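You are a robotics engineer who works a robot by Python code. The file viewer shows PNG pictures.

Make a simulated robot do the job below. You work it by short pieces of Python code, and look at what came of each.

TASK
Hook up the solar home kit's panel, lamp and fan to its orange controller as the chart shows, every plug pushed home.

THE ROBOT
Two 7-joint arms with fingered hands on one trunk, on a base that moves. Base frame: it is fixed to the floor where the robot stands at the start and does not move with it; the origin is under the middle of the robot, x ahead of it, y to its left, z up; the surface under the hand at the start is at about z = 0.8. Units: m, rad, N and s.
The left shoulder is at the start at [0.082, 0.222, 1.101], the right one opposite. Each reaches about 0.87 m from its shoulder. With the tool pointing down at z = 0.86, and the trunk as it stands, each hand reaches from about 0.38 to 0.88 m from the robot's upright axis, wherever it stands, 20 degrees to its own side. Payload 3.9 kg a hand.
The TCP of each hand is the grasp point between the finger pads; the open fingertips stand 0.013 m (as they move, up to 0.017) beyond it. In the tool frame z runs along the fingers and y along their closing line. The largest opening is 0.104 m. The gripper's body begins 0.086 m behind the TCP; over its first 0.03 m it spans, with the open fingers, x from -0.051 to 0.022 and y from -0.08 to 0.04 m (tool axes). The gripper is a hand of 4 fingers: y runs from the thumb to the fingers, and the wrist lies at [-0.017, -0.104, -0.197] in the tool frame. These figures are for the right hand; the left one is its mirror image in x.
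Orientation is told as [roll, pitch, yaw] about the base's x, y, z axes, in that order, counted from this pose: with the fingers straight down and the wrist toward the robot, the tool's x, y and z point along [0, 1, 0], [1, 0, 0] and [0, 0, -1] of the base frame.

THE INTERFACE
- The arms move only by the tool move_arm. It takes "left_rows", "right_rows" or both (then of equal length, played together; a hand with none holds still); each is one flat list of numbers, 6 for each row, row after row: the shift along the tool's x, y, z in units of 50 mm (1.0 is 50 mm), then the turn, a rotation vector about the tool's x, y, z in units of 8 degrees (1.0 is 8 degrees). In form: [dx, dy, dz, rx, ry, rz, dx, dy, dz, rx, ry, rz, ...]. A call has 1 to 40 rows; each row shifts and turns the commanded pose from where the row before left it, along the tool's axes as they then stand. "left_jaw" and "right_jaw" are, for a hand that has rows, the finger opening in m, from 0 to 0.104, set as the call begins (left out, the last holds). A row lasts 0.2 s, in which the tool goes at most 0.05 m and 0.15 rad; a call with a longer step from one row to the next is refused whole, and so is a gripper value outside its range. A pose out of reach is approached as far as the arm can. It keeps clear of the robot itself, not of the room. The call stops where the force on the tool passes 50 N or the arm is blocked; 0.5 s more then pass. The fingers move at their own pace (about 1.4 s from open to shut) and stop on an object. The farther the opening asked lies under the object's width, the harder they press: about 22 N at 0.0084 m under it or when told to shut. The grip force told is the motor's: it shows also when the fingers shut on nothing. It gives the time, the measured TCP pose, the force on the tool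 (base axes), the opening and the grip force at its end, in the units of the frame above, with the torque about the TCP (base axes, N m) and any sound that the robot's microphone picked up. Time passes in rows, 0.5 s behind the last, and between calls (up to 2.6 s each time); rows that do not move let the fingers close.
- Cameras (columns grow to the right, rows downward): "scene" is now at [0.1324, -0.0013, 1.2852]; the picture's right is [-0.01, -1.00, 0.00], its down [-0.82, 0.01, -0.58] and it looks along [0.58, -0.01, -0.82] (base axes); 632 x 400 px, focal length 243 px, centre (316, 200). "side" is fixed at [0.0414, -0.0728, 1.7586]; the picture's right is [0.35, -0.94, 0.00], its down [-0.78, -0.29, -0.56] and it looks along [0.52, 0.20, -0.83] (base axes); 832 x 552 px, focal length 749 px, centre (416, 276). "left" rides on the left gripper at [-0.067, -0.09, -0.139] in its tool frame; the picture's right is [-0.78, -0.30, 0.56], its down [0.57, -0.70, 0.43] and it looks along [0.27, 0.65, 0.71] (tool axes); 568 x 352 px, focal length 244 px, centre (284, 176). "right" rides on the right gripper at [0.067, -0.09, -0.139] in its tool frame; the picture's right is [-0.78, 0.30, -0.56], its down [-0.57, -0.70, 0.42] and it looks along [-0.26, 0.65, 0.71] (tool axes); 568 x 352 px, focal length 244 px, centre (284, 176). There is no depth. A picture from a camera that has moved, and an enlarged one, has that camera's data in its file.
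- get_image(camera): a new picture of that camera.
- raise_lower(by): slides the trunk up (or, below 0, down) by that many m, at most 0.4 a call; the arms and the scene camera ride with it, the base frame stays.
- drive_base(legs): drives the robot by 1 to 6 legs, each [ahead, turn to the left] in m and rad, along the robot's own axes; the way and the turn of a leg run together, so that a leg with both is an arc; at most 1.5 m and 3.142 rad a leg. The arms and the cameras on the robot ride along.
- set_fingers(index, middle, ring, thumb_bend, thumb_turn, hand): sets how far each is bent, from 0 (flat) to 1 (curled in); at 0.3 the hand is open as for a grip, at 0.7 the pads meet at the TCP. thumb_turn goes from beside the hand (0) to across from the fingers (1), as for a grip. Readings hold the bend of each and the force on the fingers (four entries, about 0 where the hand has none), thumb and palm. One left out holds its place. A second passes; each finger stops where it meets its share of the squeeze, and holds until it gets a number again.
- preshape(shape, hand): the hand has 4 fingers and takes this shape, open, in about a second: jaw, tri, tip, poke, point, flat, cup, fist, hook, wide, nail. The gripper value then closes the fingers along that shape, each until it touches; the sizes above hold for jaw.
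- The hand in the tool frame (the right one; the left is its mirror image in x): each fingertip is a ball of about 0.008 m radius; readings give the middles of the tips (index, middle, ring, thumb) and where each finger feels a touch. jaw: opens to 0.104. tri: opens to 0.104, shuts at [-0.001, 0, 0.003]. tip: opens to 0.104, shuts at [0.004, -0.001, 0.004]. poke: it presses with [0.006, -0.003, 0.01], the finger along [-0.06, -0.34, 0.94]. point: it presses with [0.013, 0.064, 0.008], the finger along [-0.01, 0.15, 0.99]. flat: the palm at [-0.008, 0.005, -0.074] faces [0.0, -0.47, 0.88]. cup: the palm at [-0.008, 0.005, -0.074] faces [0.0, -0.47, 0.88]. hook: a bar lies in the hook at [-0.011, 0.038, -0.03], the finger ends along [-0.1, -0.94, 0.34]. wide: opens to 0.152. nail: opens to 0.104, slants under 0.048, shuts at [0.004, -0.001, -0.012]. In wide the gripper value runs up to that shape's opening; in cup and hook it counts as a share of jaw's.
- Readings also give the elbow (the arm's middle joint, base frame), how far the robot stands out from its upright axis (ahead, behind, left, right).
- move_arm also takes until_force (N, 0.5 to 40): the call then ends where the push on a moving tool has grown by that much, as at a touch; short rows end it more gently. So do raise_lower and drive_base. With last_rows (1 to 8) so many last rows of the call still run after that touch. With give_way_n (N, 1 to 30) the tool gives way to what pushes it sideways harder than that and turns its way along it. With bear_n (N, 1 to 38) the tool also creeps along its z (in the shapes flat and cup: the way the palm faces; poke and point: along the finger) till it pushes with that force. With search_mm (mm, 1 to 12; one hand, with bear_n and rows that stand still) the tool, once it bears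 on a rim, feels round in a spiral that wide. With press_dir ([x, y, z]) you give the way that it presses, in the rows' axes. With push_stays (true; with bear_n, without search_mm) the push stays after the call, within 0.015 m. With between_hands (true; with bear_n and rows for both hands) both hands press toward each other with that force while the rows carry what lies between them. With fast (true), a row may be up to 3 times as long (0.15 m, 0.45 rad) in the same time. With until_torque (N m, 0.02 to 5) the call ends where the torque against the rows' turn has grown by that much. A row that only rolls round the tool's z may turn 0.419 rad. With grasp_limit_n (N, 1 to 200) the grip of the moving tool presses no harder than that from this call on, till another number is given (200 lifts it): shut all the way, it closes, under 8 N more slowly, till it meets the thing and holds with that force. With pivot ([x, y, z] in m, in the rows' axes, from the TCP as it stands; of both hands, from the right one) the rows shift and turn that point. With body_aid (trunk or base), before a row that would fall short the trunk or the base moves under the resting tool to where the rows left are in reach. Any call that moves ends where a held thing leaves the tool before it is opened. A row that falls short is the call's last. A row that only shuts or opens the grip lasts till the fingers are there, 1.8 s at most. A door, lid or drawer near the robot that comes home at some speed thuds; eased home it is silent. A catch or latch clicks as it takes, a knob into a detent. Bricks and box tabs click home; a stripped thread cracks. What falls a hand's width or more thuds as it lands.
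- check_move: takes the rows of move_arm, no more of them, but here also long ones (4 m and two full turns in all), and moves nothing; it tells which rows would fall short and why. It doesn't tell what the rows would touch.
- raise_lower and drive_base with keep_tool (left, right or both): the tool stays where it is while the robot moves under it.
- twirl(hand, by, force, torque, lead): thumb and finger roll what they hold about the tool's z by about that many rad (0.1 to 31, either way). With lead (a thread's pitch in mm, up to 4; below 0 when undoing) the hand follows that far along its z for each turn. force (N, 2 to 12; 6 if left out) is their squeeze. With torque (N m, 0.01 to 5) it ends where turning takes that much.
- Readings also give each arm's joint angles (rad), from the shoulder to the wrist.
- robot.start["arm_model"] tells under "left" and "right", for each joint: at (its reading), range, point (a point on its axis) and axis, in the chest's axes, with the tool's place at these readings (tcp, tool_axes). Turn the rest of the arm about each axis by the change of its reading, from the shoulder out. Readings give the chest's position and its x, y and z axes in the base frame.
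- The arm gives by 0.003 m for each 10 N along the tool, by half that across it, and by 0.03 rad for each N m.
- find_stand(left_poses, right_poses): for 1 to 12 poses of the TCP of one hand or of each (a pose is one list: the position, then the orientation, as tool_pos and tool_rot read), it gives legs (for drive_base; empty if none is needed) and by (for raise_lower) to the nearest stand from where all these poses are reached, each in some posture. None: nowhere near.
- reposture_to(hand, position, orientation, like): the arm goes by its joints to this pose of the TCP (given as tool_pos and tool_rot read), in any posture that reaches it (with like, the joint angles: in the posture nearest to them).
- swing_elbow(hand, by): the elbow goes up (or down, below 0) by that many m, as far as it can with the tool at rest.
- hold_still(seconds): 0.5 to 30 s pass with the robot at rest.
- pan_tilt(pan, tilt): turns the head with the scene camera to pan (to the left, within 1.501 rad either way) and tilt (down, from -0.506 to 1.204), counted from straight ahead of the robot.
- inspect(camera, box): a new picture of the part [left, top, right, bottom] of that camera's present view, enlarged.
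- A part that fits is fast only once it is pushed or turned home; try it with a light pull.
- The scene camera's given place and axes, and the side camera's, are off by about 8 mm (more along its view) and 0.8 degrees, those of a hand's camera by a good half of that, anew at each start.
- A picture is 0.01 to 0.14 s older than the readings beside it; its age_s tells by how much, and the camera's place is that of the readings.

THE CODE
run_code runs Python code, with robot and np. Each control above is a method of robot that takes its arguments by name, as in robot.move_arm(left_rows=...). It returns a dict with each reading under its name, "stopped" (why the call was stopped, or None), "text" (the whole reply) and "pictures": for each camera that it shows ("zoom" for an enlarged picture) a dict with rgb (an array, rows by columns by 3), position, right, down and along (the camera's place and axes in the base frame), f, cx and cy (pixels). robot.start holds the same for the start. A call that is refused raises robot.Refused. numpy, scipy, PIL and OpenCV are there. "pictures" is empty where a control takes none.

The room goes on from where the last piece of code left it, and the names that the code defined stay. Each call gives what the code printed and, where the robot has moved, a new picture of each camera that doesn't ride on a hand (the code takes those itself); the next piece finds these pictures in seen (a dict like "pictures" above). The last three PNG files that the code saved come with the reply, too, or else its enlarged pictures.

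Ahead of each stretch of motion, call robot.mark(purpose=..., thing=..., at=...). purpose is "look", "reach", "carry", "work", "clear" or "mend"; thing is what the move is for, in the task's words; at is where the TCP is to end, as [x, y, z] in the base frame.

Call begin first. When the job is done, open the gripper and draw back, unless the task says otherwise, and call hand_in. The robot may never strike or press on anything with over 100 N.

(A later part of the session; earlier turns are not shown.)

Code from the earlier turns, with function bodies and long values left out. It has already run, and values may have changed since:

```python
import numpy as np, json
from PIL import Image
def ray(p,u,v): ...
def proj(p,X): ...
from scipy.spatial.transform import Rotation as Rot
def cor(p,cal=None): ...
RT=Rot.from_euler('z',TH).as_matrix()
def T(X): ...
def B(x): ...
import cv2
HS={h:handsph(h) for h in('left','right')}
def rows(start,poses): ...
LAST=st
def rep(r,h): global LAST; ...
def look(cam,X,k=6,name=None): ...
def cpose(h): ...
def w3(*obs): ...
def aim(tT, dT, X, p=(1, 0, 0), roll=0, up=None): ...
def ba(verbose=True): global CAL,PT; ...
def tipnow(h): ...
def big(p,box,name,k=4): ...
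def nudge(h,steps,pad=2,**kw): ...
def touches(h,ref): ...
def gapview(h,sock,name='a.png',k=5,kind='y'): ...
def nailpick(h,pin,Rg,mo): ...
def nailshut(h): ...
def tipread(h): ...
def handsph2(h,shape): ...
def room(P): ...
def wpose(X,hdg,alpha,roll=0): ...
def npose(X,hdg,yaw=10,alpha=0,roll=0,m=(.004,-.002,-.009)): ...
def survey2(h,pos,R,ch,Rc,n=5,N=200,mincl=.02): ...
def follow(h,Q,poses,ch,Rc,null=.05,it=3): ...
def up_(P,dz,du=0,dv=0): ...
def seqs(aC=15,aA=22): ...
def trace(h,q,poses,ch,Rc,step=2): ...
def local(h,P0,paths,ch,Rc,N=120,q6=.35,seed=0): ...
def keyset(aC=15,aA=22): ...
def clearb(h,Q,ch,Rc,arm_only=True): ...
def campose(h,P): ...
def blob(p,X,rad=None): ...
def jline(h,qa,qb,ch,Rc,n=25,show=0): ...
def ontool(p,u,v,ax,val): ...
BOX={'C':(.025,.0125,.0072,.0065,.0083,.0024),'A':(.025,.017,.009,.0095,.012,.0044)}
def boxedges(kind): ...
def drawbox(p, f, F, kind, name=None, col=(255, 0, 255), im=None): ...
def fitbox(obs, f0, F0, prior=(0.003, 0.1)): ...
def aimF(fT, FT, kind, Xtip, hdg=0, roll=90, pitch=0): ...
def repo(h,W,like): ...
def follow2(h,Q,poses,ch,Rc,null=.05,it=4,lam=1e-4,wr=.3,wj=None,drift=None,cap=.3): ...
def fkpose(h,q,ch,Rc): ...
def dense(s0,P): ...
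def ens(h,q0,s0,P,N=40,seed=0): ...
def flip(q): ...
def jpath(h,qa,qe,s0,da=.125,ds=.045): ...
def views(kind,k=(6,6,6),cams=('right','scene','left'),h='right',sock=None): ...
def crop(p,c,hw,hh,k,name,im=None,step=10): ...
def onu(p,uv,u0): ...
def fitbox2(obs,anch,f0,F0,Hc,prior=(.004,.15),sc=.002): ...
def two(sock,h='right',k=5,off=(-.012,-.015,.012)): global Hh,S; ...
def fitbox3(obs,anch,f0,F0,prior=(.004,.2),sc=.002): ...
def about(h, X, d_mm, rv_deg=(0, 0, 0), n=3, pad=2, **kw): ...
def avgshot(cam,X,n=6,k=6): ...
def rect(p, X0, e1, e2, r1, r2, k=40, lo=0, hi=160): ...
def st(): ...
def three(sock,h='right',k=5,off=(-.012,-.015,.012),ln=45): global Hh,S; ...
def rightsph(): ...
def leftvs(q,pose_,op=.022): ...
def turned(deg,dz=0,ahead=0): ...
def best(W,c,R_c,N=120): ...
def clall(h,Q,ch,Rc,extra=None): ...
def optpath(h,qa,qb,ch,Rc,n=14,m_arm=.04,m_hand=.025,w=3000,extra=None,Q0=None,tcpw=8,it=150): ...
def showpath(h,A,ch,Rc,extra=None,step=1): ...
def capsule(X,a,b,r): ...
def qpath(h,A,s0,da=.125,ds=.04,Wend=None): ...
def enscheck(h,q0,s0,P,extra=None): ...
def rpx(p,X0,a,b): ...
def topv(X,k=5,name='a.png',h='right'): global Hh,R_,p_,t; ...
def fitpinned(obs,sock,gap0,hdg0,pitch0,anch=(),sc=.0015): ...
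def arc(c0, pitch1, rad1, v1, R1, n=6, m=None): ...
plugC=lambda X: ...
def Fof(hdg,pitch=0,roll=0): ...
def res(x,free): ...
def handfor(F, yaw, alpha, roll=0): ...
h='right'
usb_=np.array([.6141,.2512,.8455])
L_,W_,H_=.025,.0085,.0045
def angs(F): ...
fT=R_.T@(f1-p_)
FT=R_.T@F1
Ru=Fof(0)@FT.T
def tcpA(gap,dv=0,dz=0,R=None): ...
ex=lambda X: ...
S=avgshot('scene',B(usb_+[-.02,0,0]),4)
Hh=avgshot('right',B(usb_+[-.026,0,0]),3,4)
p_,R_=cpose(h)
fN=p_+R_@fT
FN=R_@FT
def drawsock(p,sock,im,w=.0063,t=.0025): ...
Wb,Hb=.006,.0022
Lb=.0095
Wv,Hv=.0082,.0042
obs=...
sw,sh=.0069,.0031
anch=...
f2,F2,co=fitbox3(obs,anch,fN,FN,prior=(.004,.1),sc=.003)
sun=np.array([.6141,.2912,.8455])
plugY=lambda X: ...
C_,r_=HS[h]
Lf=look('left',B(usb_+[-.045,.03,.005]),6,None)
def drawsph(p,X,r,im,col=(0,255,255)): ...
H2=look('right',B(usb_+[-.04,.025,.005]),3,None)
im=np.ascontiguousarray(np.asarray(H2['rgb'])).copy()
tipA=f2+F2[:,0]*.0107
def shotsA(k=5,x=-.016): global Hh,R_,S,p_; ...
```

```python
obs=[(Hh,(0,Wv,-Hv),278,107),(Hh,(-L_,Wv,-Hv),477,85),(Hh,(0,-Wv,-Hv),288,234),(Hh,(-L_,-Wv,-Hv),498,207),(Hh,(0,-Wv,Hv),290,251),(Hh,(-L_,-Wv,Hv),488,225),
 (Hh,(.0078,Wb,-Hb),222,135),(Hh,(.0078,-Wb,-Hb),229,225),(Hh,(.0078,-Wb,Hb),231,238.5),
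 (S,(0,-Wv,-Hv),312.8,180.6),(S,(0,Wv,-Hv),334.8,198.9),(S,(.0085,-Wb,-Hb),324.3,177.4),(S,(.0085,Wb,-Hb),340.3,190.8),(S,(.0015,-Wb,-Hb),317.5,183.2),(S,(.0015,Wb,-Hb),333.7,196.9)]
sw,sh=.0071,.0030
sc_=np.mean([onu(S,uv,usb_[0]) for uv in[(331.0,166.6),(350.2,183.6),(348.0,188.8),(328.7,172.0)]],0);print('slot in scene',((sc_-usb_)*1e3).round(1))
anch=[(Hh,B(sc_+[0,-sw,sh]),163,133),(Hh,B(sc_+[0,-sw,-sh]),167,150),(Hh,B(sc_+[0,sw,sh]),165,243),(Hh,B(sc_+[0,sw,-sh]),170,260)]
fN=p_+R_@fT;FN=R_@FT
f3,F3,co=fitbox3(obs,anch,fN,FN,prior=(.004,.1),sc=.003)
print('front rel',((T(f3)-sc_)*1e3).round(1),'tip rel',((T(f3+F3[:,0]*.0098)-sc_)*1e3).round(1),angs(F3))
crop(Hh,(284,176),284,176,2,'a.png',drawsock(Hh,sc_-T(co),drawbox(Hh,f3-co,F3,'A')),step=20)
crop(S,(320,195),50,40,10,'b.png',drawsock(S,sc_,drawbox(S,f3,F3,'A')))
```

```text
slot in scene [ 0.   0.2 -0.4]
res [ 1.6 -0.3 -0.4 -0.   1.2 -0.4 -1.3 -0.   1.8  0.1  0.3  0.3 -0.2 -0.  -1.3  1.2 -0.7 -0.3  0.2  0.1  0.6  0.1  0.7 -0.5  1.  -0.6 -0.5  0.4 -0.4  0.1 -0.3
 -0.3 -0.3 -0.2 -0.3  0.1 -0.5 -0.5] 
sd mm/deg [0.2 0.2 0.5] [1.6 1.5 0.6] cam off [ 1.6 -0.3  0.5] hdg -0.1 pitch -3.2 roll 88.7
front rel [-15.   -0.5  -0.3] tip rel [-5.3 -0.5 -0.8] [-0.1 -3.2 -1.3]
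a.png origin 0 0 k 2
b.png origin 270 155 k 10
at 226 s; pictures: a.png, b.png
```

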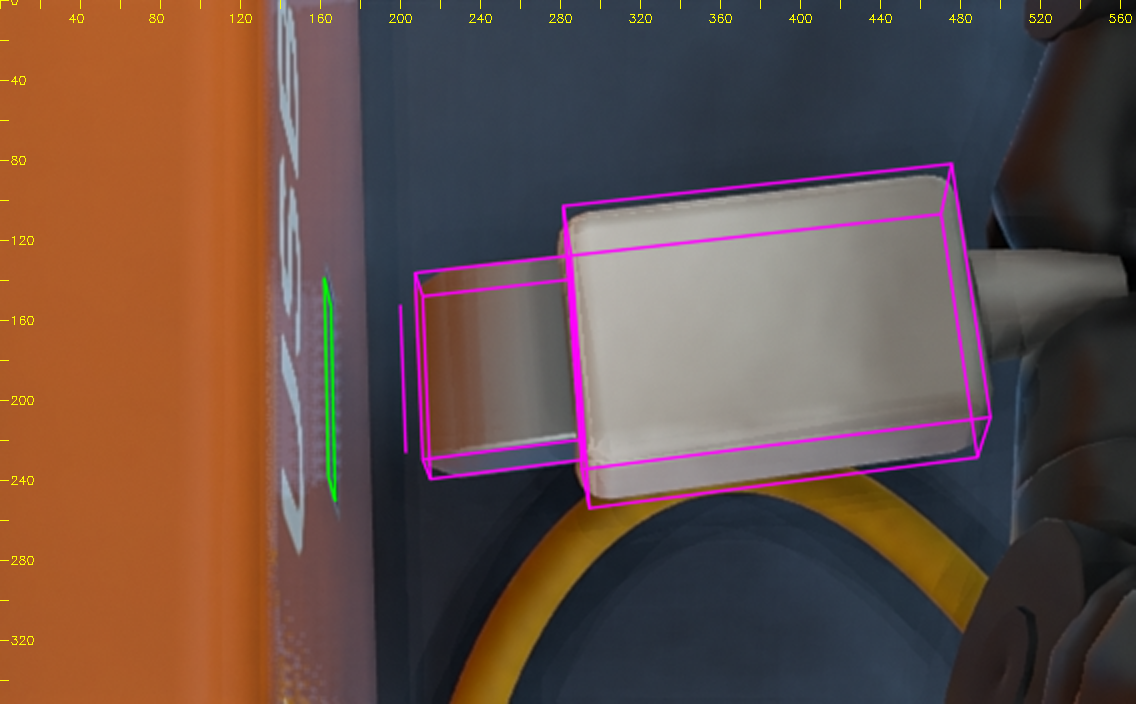

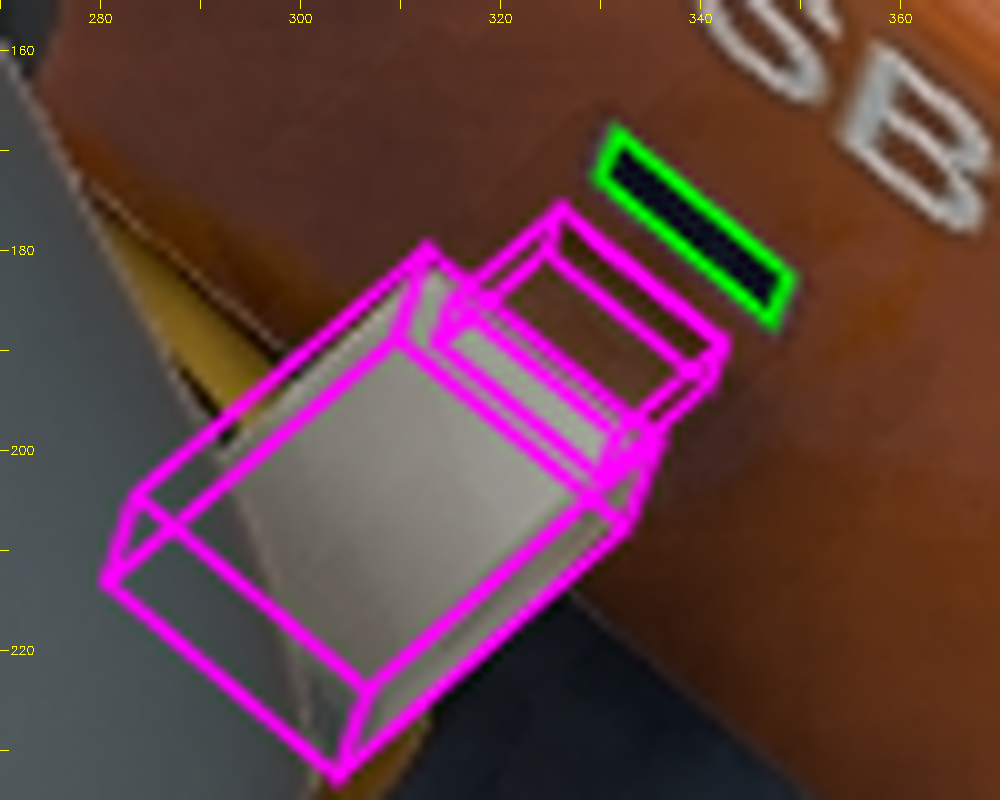

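```python
robot.mark(purpose='work',thing="controller's white USB plug",at=[float(x) for x in p_+B([.0155,0,0])])
tipA=f3+F3[:,0]*.0095
p_,R_=cpose(h);pA0=p_.copy()
Qr=Rot.from_rotvec(B(np.radians([.8,-1.5,0]))).as_matrix()
P=[(tipA+B(np.array(d)*1e-3)+Qr@(p_-tipA),Qr@R_) for d in([2,.55,.3],[4,.55,.3],[5.5,.55,.3],[7,.55,.3],[8.5,.55,.3],[9.5,.55,.3])]
r=robot.move_arm(right_rows=rows((p_,R_),P)+[0.]*12,right_jaw=0.0,grasp_limit_n=12,until_force=3.5);rep(r,h)
shotsA(x=-.02);print('moved',(T(p_-pA0)*1e3).round(1))
```

```text
t 227.4 stop: stopped in row 7 (right hand): the force on the tool changed by as much as was asked; the commanded pose now lies on the row's line, as far along as the tool got | T [0.5708 0.2507 0.828 ] rot [0.421, 0.159, -1.792] F [-1.1 -0.4  0.2] M [0.02, -0.03, -0.02] open 0.0 grip 11.9
  q [0.99, 0.243, -1.323, 0.555, -2.011, 1.653, 0.515] elb [0.5   0.075 1.198] chest z 1.3486 clear (0.023, 'ctrl', 47)
  tips [[0.0077, 0.0035, -0.0119], [-0.0108, -0.0021, -0.0562], [-0.0304, -0.0053, -0.0647], [-0.0013, -0.01, -0.0129]] ff [7.7, 0.0, 0.1, 0.1, 7.8, 0.0] bend [0.76, 1.0, 1.0, 0.51, 1.0]
   ["right joints allow a turn about the tool's z of: [2.443, -3.491]", "stopped in row 7 (right hand): the force on the tool changed by as much as was asked; the commanded pose now lies on the row's line, as far along as the tool got"]
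a.png origin 0 0 k 2
b.png origin 270 155 k 10
moved [ 7.4  2.1 -2.7]
at 227 s; pictures: scene, side, a.png, b.png, c.png
```

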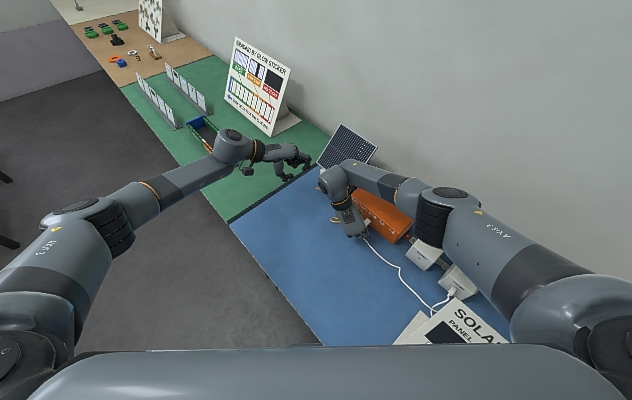

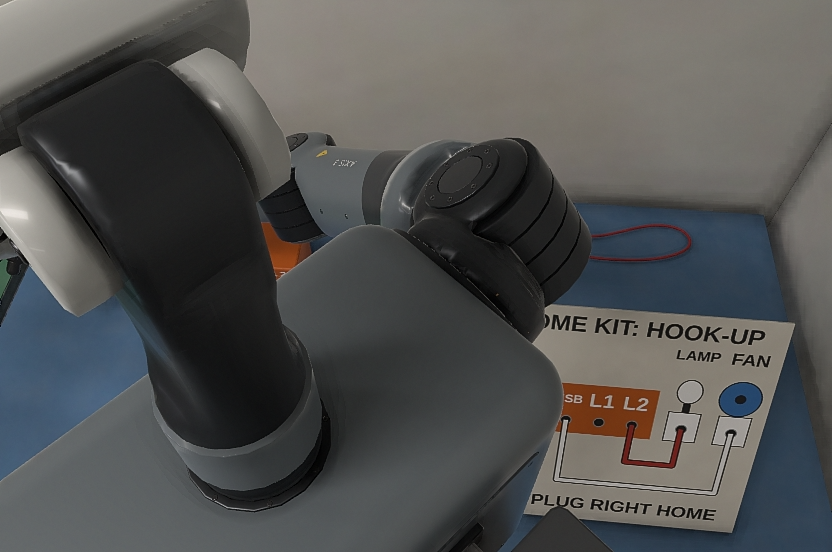

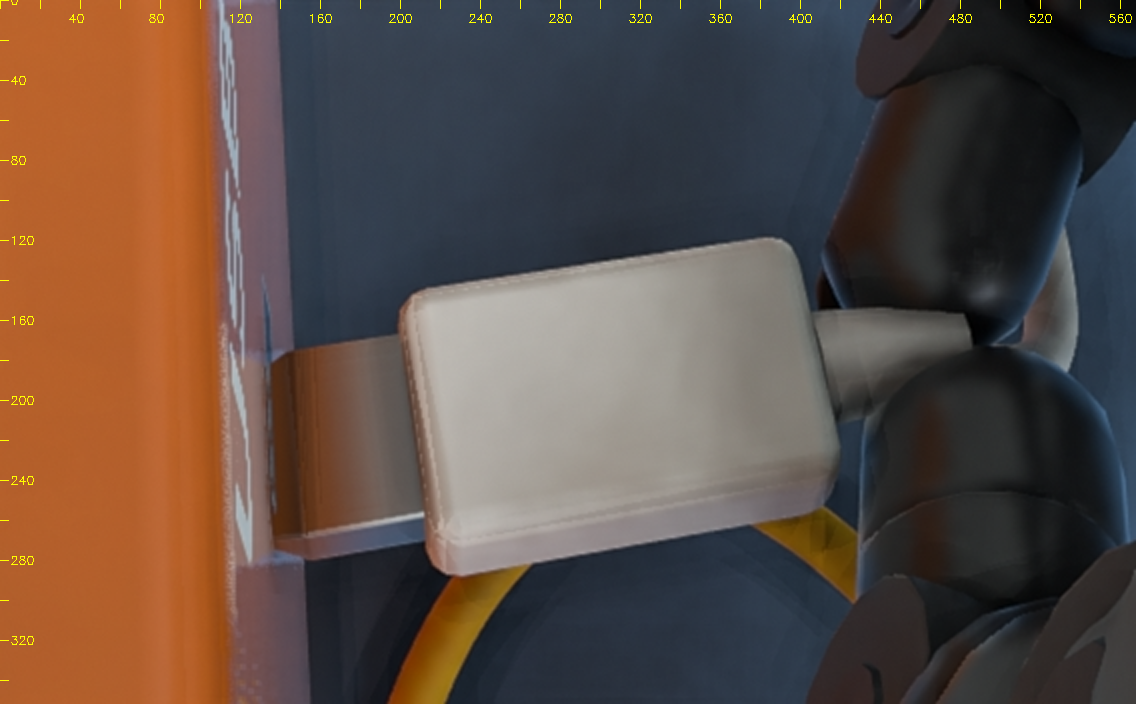

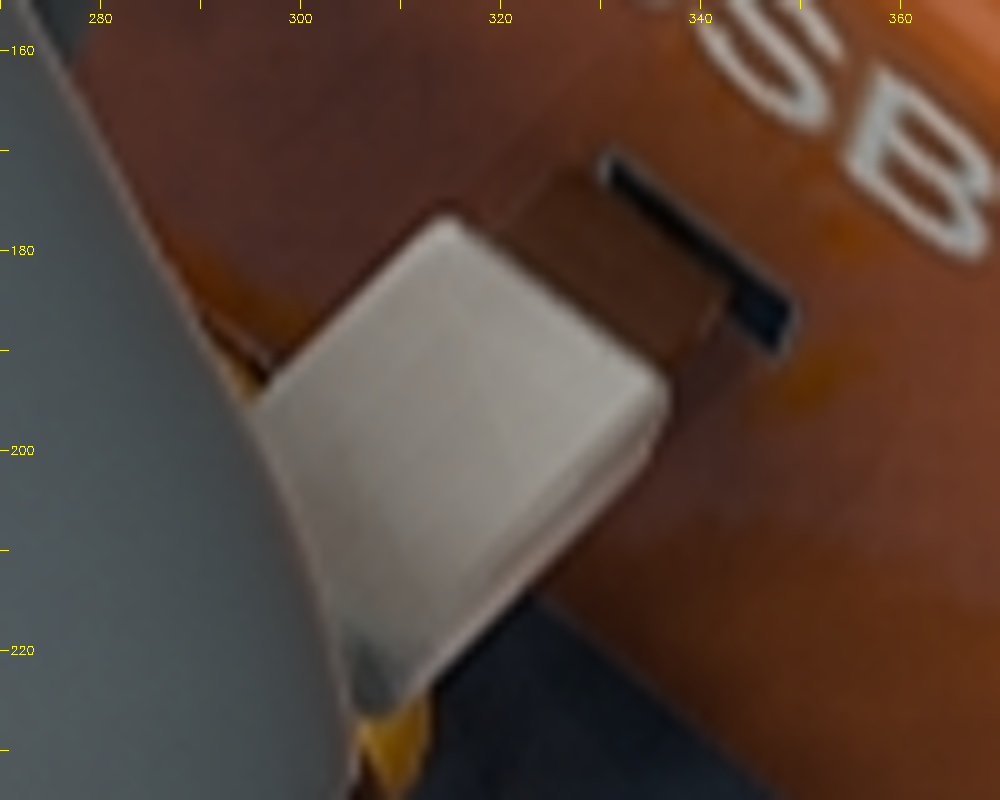

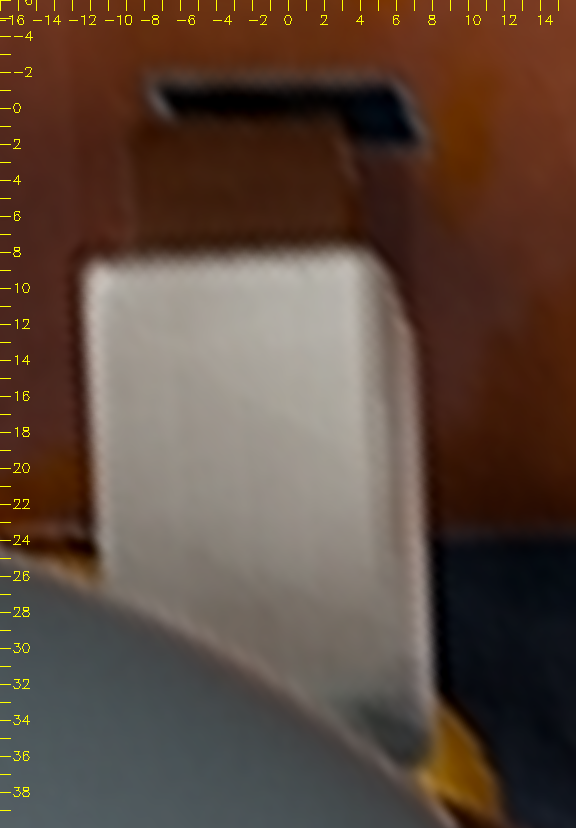

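```python
obs=[(Hh,(0,Wv,-Hv),198,146),(Hh,(-L_,Wv,-Hv),396,116),(Hh,(0,-Wv,-Hv),212,272),(Hh,(-L_,-Wv,-Hv),423,237),(Hh,(0,-Wv,Hv),215,290),(Hh,(-L_,-Wv,Hv),414,255),
 (Hh,(.0078,Wb,-Hb),144,175),(Hh,(.0078,-Wb,-Hb),151,267),(Hh,(.0078,-Wb,Hb),153,280),
 (S,(0,-Wv,-Hv),314.3,175.3),(S,(0,Wv,-Hv),337.8,193),(S,(.0085,-Wb,-Hb),326,172),(S,(.0085,Wb,-Hb),342.5,185),(S,(.0015,-Wb,-Hb),319.7,178),(S,(.0015,Wb,-Hb),336.3,191.5)]
sc_=np.mean([onu(S,uv,usb_[0]) for uv in[(330.9,169.3),(350.2,186.2),(348,191.4),(328.7,174.6)]],0);print('slot in scene',((sc_-usb_)*1e3).round(1))
anch=[(Hh,B(sc_+[0,-sw,sh]),132,141),(Hh,B(sc_+[0,sw,sh]),136,251)]
fN=p_+R_@fT;FN=R_@FT
f4,F4,co=fitbox3(obs,anch,fN,FN,prior=(.004,.1),sc=.003)
print('front rel',((T(f4)-sc_)*1e3).round(1),'tip rel',((T(f4+F4[:,0]*.0095)-sc_)*1e3).round(1),angs(F4),'rigid guess',angs(FN))
t=np.array(LAST['right_fingertips'])[[0,3]];print('pinch mid rel',((T(p_+R_@t.mean(0)-co*0)-sc_)*1e3).round(1))
BOX['A']=(0.025,0.017,0.009,0.0095,0.012,0.0044)
crop(Hh,(284,176),284,176,2,'a.png',drawsock(Hh,sc_-T(co),drawbox(Hh,f4-co,F4,'A')),step=20)
```

```text
slot in scene [ 0.   0.2 -0.4]
res [ 1.2 -0.7 -0.1 -0.3  1.2 -0.1 -1.5  0.2  1.7 -0.   0.   0.7 -1.2  0.2 -0.8  0.9 -0.  -0.4  0.7  0.2  0.2  0.6  0.7 -0.7  0.9 -0.6 -0.7  0.3 -0.5  0.  -0.6
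 -0.5 -0.4 -0.2] 
sd mm/deg [0.3 0.2 0.5] [1.6 1.5 0.6] cam off [ 1.3 -0.7  0.7] hdg 1.9 pitch -2.7 roll 90.0
front rel [-9.1  2.5 -1.8] tip rel [ 0.4  2.8 -2.3] [ 1.9 -2.7  0. ] rigid guess [-1.5  1.5  0.6]
pinch mid rel [-46.1   2.3  -4.4]
a.png origin 0 0 k 2
at 227 s; pictures: a.png
```

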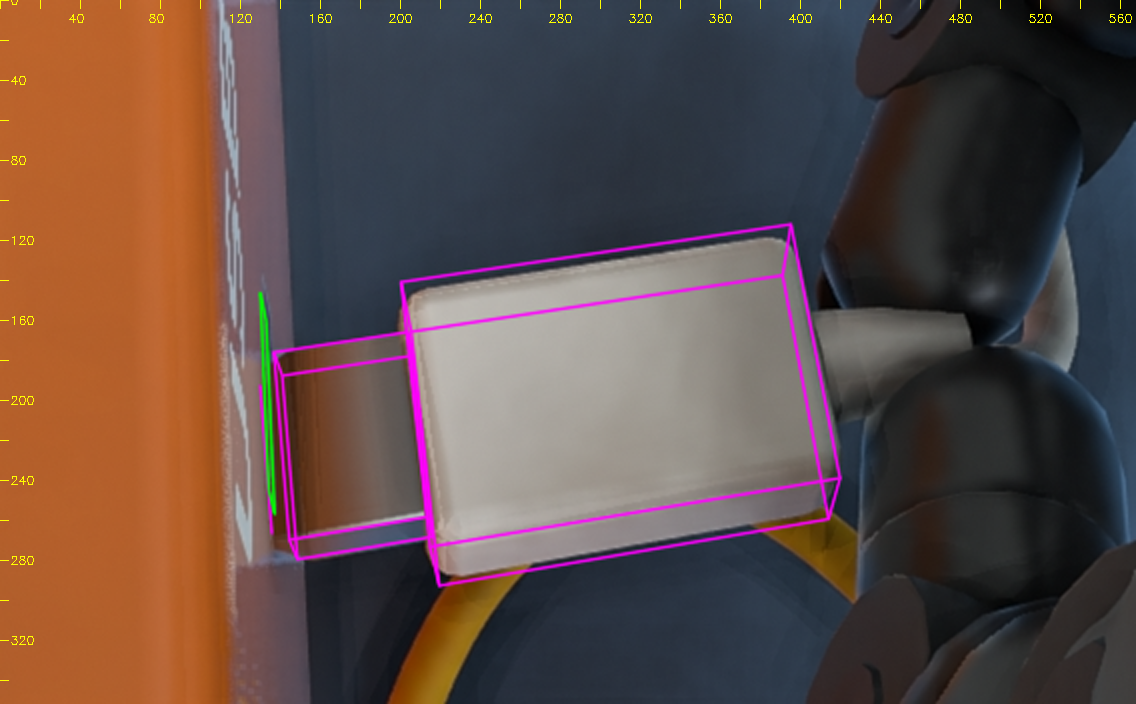

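```python
from scipy.ndimage import map_coordinates,gaussian_filter
def edge(p,a,b,w=4,n=30,sig=.8):
    g=gaussian_filter(np.asarray(p['rgb'],float).mean(2),sig);a=np.array(a,float);b=np.array(b,float);d=(b-a)/np.linalg.norm(b-a);nn=np.array([-d[1],d[0]]);s=np.linspace(-w,w,int(8*w)+1);pts=[]
    for t_ in np.linspace(0,1,n):
        c=a+(b-a)*t_;X=c+s[:,None]*nn;v=map_coordinates(g,[X[:,1]-.5,X[:,0]-.5],order=3);gr=np.abs(np.gradient(v));wt=np.maximum(gr-.5*gr.max(),0);pts.append(c+nn*(wt@s)/wt.sum())
    pts=np.array(pts);m=pts.mean(0);u_,s_,vt=np.linalg.svd(pts-m);e=vt[0];L=np.linalg.norm(b-a)/2
    return m-e*L,m+e*L,s_[1]/np.sqrt(n)
def plane(p,a,b):
    n=np.cross(ray(cor(p),*a)[1],ray(cor(p),*b)[1]);return T(n/np.linalg.norm(n)) if False else (n/np.linalg.norm(n))@RT
N_=[]
for p,a_,b_ in[(Hh,(220,143),(375,119.5)),(Hh,(280,279.5),(370,263.5)),(S,(311.5,178.6),(299,192)),(S,(333.5,202),(314,221.5))]:
    a2,b2,e=edge(p,a_,b_,3);n=plane(p,a2,b2);n*=np.sign(n[1]);N_.append(n);print(a2.round(1),b2.round(1),round(e,2),n.round(4),'app hdg %.2f per pitch %.2f'%(np.degrees(-n[0]/n[1]),n[2]/n[1]))
N_=np.array(N_);a=np.linalg.svd(N_)[2][-1];a*=np.sign(a[0]);print('hdg %.1f pitch %.1f'%(np.degrees(np.arctan2(a[1],a[0])),np.degrees(np.arcsin(a[2]))),(N_@a).round(4))
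# reference: the controller's top front edge must run along v
for p,a_,b_ in[(Hh,(141.5,20),(145,130)),(Hh,(151,290),(154,345))]:
    a2,b2,e=edge(p,a_,b_,4);print(plane(p,a2,b2).round(4),e)
```

```text
[220.  143.2] [375.  119.8] 0.07 [-0.0515  0.9295 -0.3651] app hdg 3.17 per pitch -0.39
[280.  279.3] [369.9 263.2] 0.06 [-0.0537  0.9647 -0.2578] app hdg 3.19 per pitch -0.27
[311.7 178.8] [298.6 191.7] 0.02 [-0.0533  0.9687  0.2425] app hdg 3.15 per pitch 0.25
[333.8 202.3] [314.5 222. ] 0.03 [-0.0569  0.9745  0.217 ] app hdg 3.34 per pitch 0.22
hdg 3.2 pitch 0.1 [ 0.      0.      0.0016 -0.0017]
[ 0.9989 -0.0011  0.0459] 0.06279957684086554
[ 0.9989 -0.0012  0.0458] 0.06596493484103326
at 227 s; pictures: none, as the robot has not moved
```

```python
tipA=B(sc_+[0,.0025,-.0012])
p_,R_=cpose(h);pA0=p_.copy()
Qr=Rot.from_rotvec(B(np.radians([0,0,-3.2]))).as_matrix()
P=[(p_+B([-.0015,0,0]),R_),(tipA+B([-.002,-.0025,.0012])+Qr@(p_-tipA),Qr@R_)]
r=robot.move_arm(right_rows=rows((p_,R_),P)+[0.]*12);rep(r,h)
shotsA(x=-.02);print('moved',(T(p_-pA0)*1e3).round(1),'asked',(T(P[-1][0]-pA0)*1e3).round(1))
```

```text
t 228.3 stop: None | T [0.5682 0.2503 0.8281] rot [0.42, 0.16, -1.847] F [-0.3 -0.3 -1.4] M [-0.01, 0.0, 0.02] open 0.0 grip 11.7
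  q [0.99, 0.234, -1.309, 0.531, -1.997, 1.658, 0.543] elb [0.497 0.074 1.199] chest z 1.3486 clear (0.022, 'ctrl', 47)
  tips [[0.0077, 0.0035, -0.0119], [-0.0108, -0.0021, -0.0562], [-0.0304, -0.0053, -0.0647], [-0.0013, -0.01, -0.0129]] ff [7.6, 0.0, 0.0, 0.0, 7.6, 0.1] bend [0.76, 1.0, 1.0, 0.51, 1.0]
   ["right joints allow a turn about the tool's z of: [2.443, -4.363]"]
a.png origin 0 0 k 2
b.png origin 270 155 k 10
moved [-2.2 -0.1  0.3] asked [-2.1  0.   1.2]
at 228 s; pictures: scene, side, a.png, b.png, c.png
```

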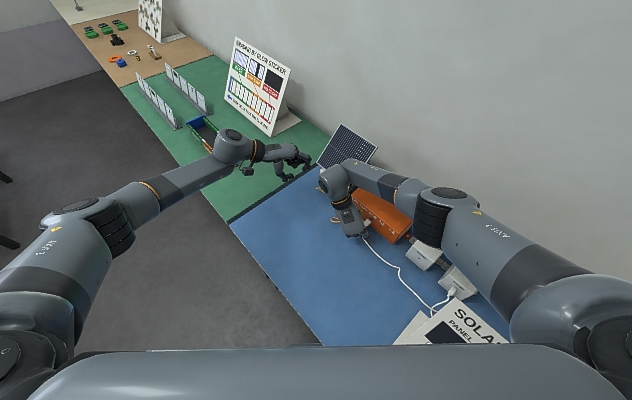

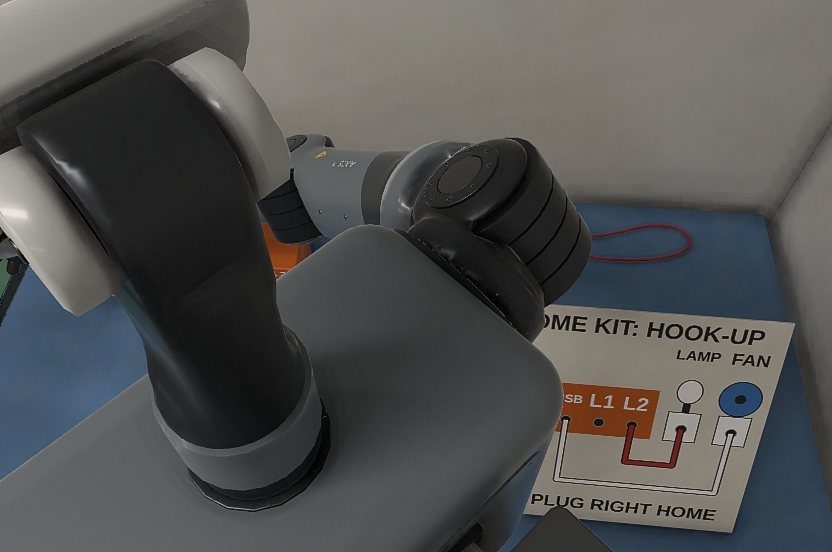

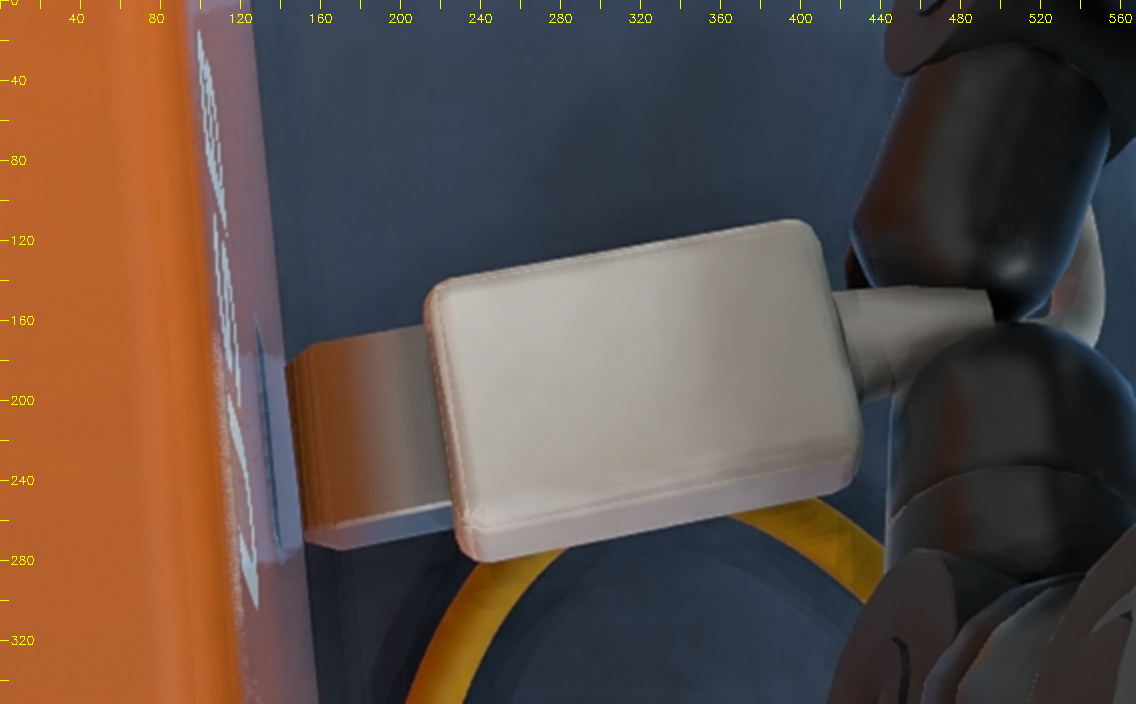

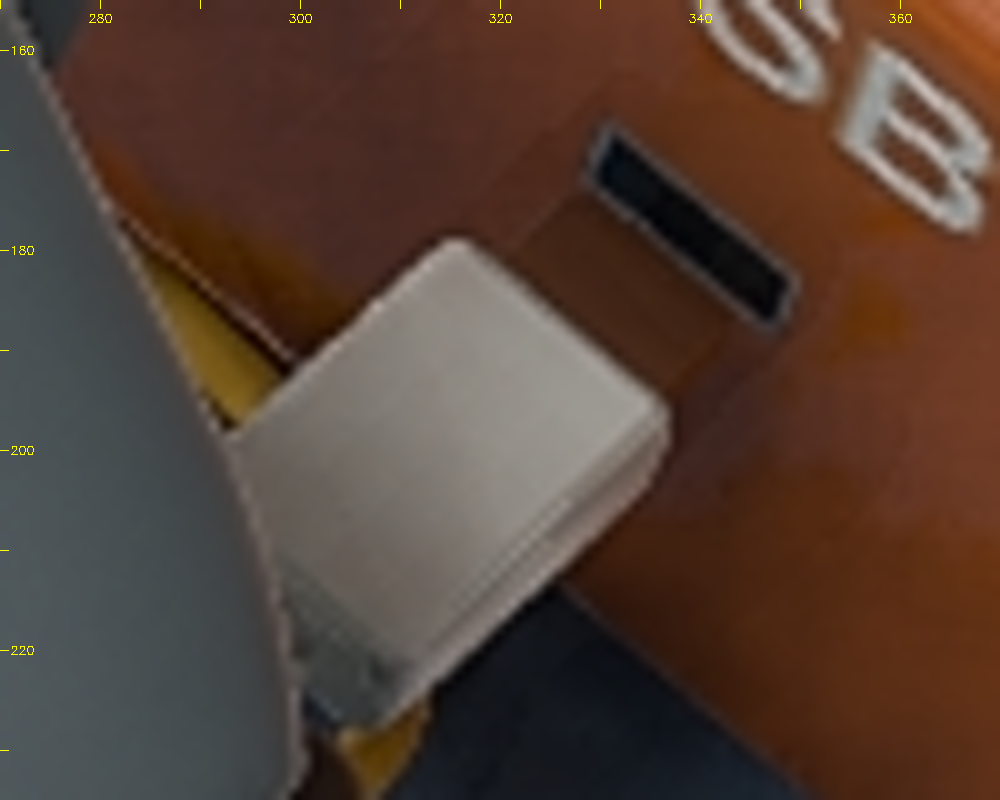

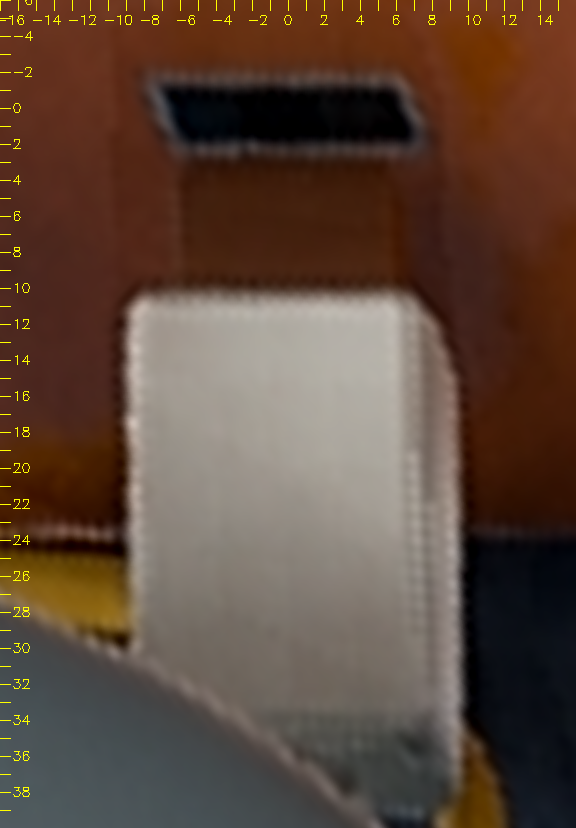

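```python
r=nudge(h,[[.3,-.1,2.0]],pad=2)
shotsA(x=-.02)
q=cor(S);d=T(B(usb_)-np.array(q['position']));print('scene k',d[0]/d[2],d[1]/d[2]);d=T(B(usb_)-np.array(cor(Hh)['position']));print(d)
```

```text
t 229.0 stop: None | T [0.567  0.2491 0.8314] rot [0.42, 0.16, -1.845] F [-0.9 -0.5 -0.2] M [0.02, -0.04, 0.0] open 0.0 grip 11.8
  q [0.99, 0.241, -1.309, 0.545, -1.995, 1.663, 0.548] elb [0.497 0.076 1.199] chest z 1.3486 clear (0.023, 'ctrl', 47)
  tips [[0.0077, 0.0035, -0.0119], [-0.0108, -0.0021, -0.0562], [-0.0304, -0.0053, -0.0647], [-0.0013, -0.01, -0.0129]] ff [7.6, 0.1, 0.1, 0.1, 7.5, 0.0] bend [0.76, 1.0, 1.0, 0.51, 1.0]
   ["right joints allow a turn about the tool's z of: [2.443, -4.363]"]
  moved mm [ 0.9 -0.8  2.2]
a.png origin 0 0 k 2
b.png origin 270 155 k 10
scene k -0.5982162327048313 -0.2665907645311133
[ 0.0082 -0.0505 -0.1507]
at 229 s; pictures: scene, side, a.png, b.png, c.png
```

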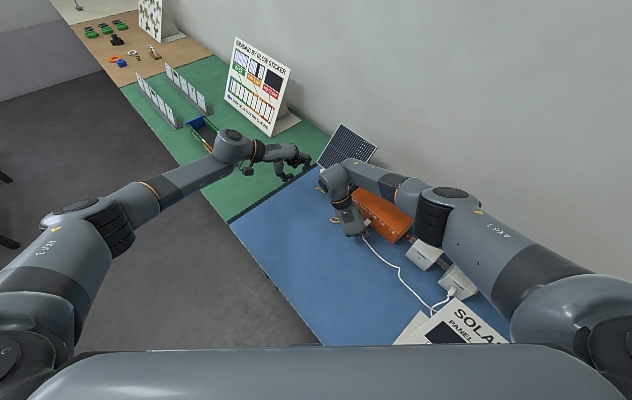

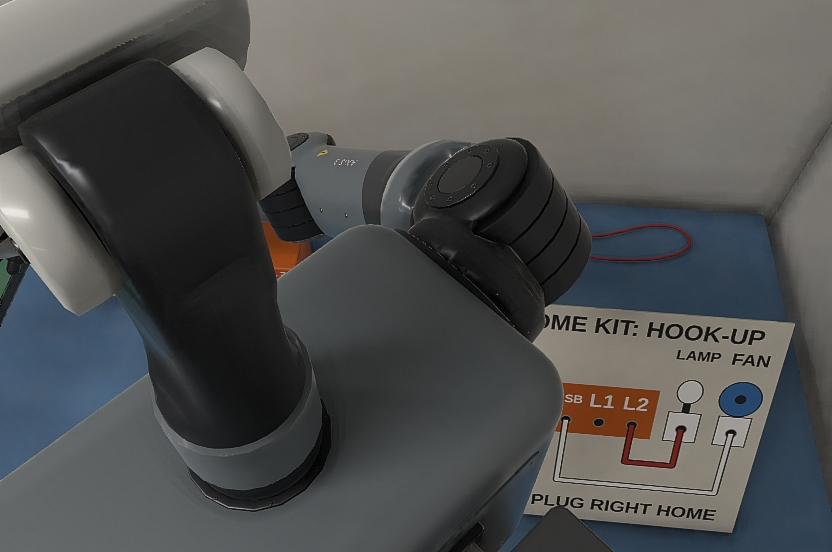

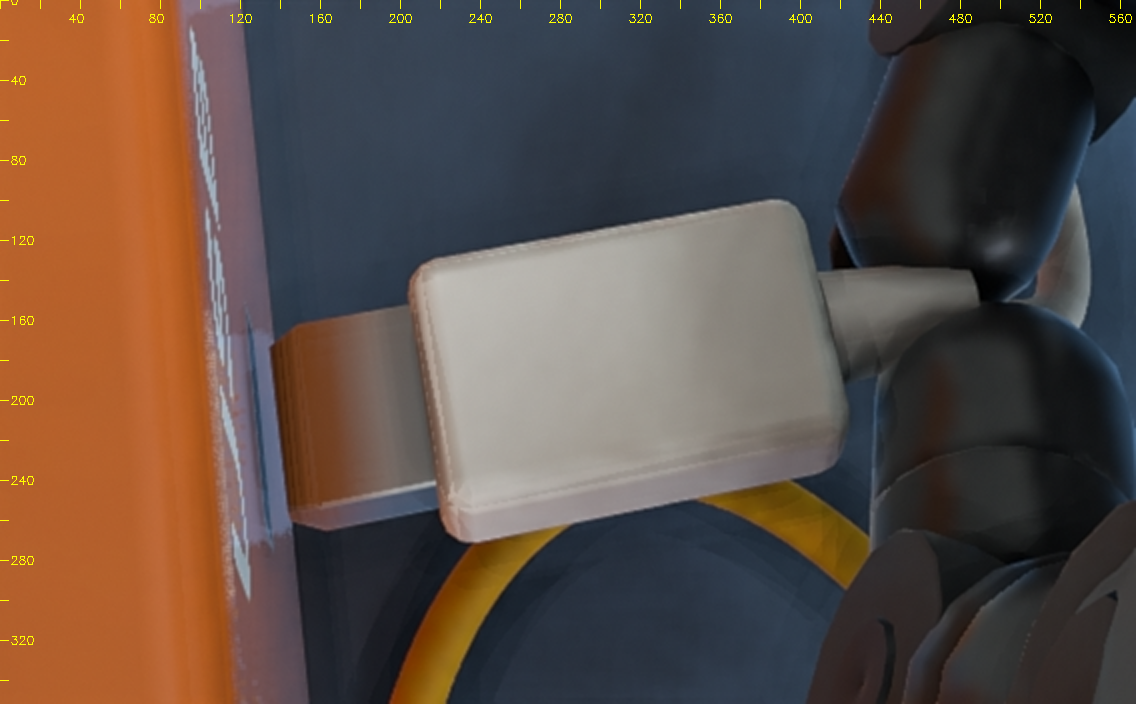

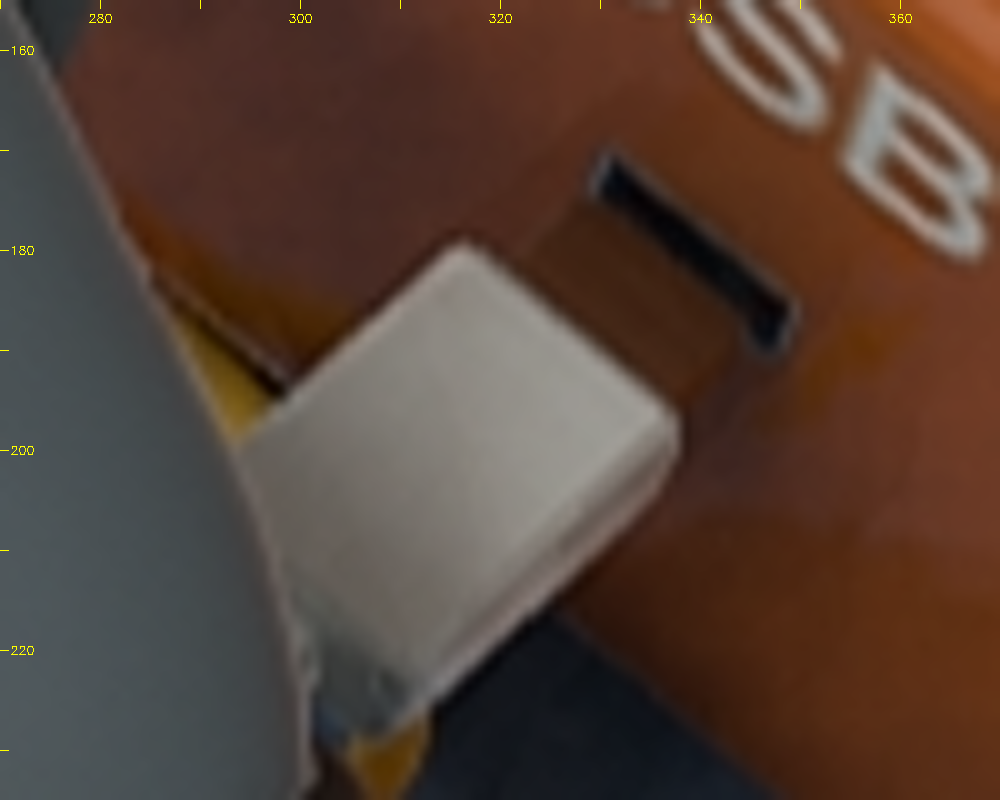

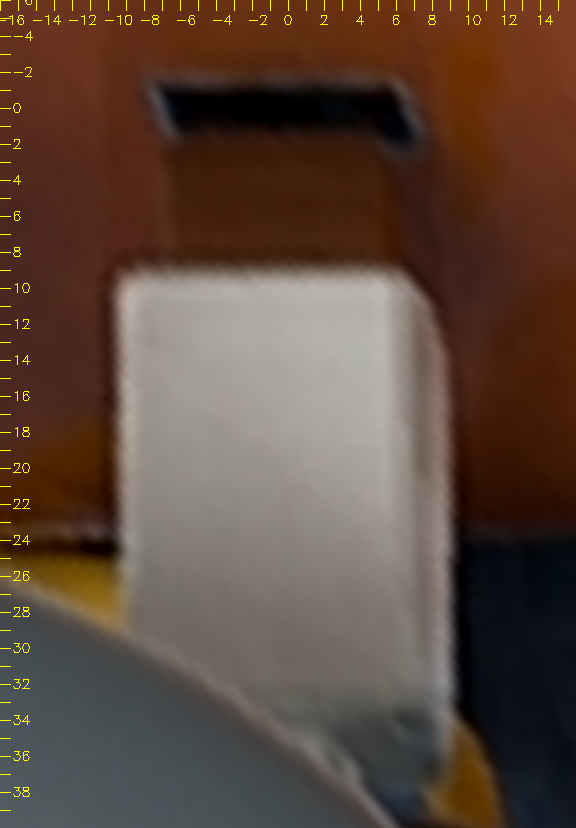

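```python
r=nudge(h,[[1.2,-.3,.1],[2.4,-.3,.2],[3.6,-.3,.3],[4.8,-.3,.3],[6,-.3,.3],[7,-.3,.3]],pad=2,until_force=4)
shotsA(x=-.02)
```

```text
t 230.8 stop: stopped in row 7 (right hand): the force on the tool changed by as much as was asked; the commanded pose now lies on the row's line, as far along as the tool got | T [0.5724 0.2503 0.8321] rot [0.422, 0.162, -1.845] F [-2.5 -1.6  1. ] M [0.02, -0.02, 0.02] open 0.0 grip 12.2
  q [0.997, 0.234, -1.307, 0.518, -1.995, 1.66, 0.532] elb [0.497 0.077 1.2  ] chest z 1.3486 clear (0.018, 'ctrl', 47)
  tips [[0.0077, 0.0035, -0.0119], [-0.0108, -0.0021, -0.0562], [-0.0304, -0.0053, -0.0647], [-0.0012, -0.01, -0.0138]] ff [8.6, 0.1, 0.0, 0.0, 8.1, 0.1] bend [0.76, 1.0, 1.0, 0.52, 1.0]
   ["right joints allow a turn about the tool's z of: [2.443, -4.363]", "stopped in row 7 (right hand): the force on the tool changed by as much as was asked; the commanded pose now lies on the row's line, as far along as the tool got"]
  moved mm [ 3.3 -0.5  1.5]
a.png origin 0 0 k 2
b.png origin 270 155 k 10
at 231 s; pictures: scene, side, a.png, b.png, c.png
```

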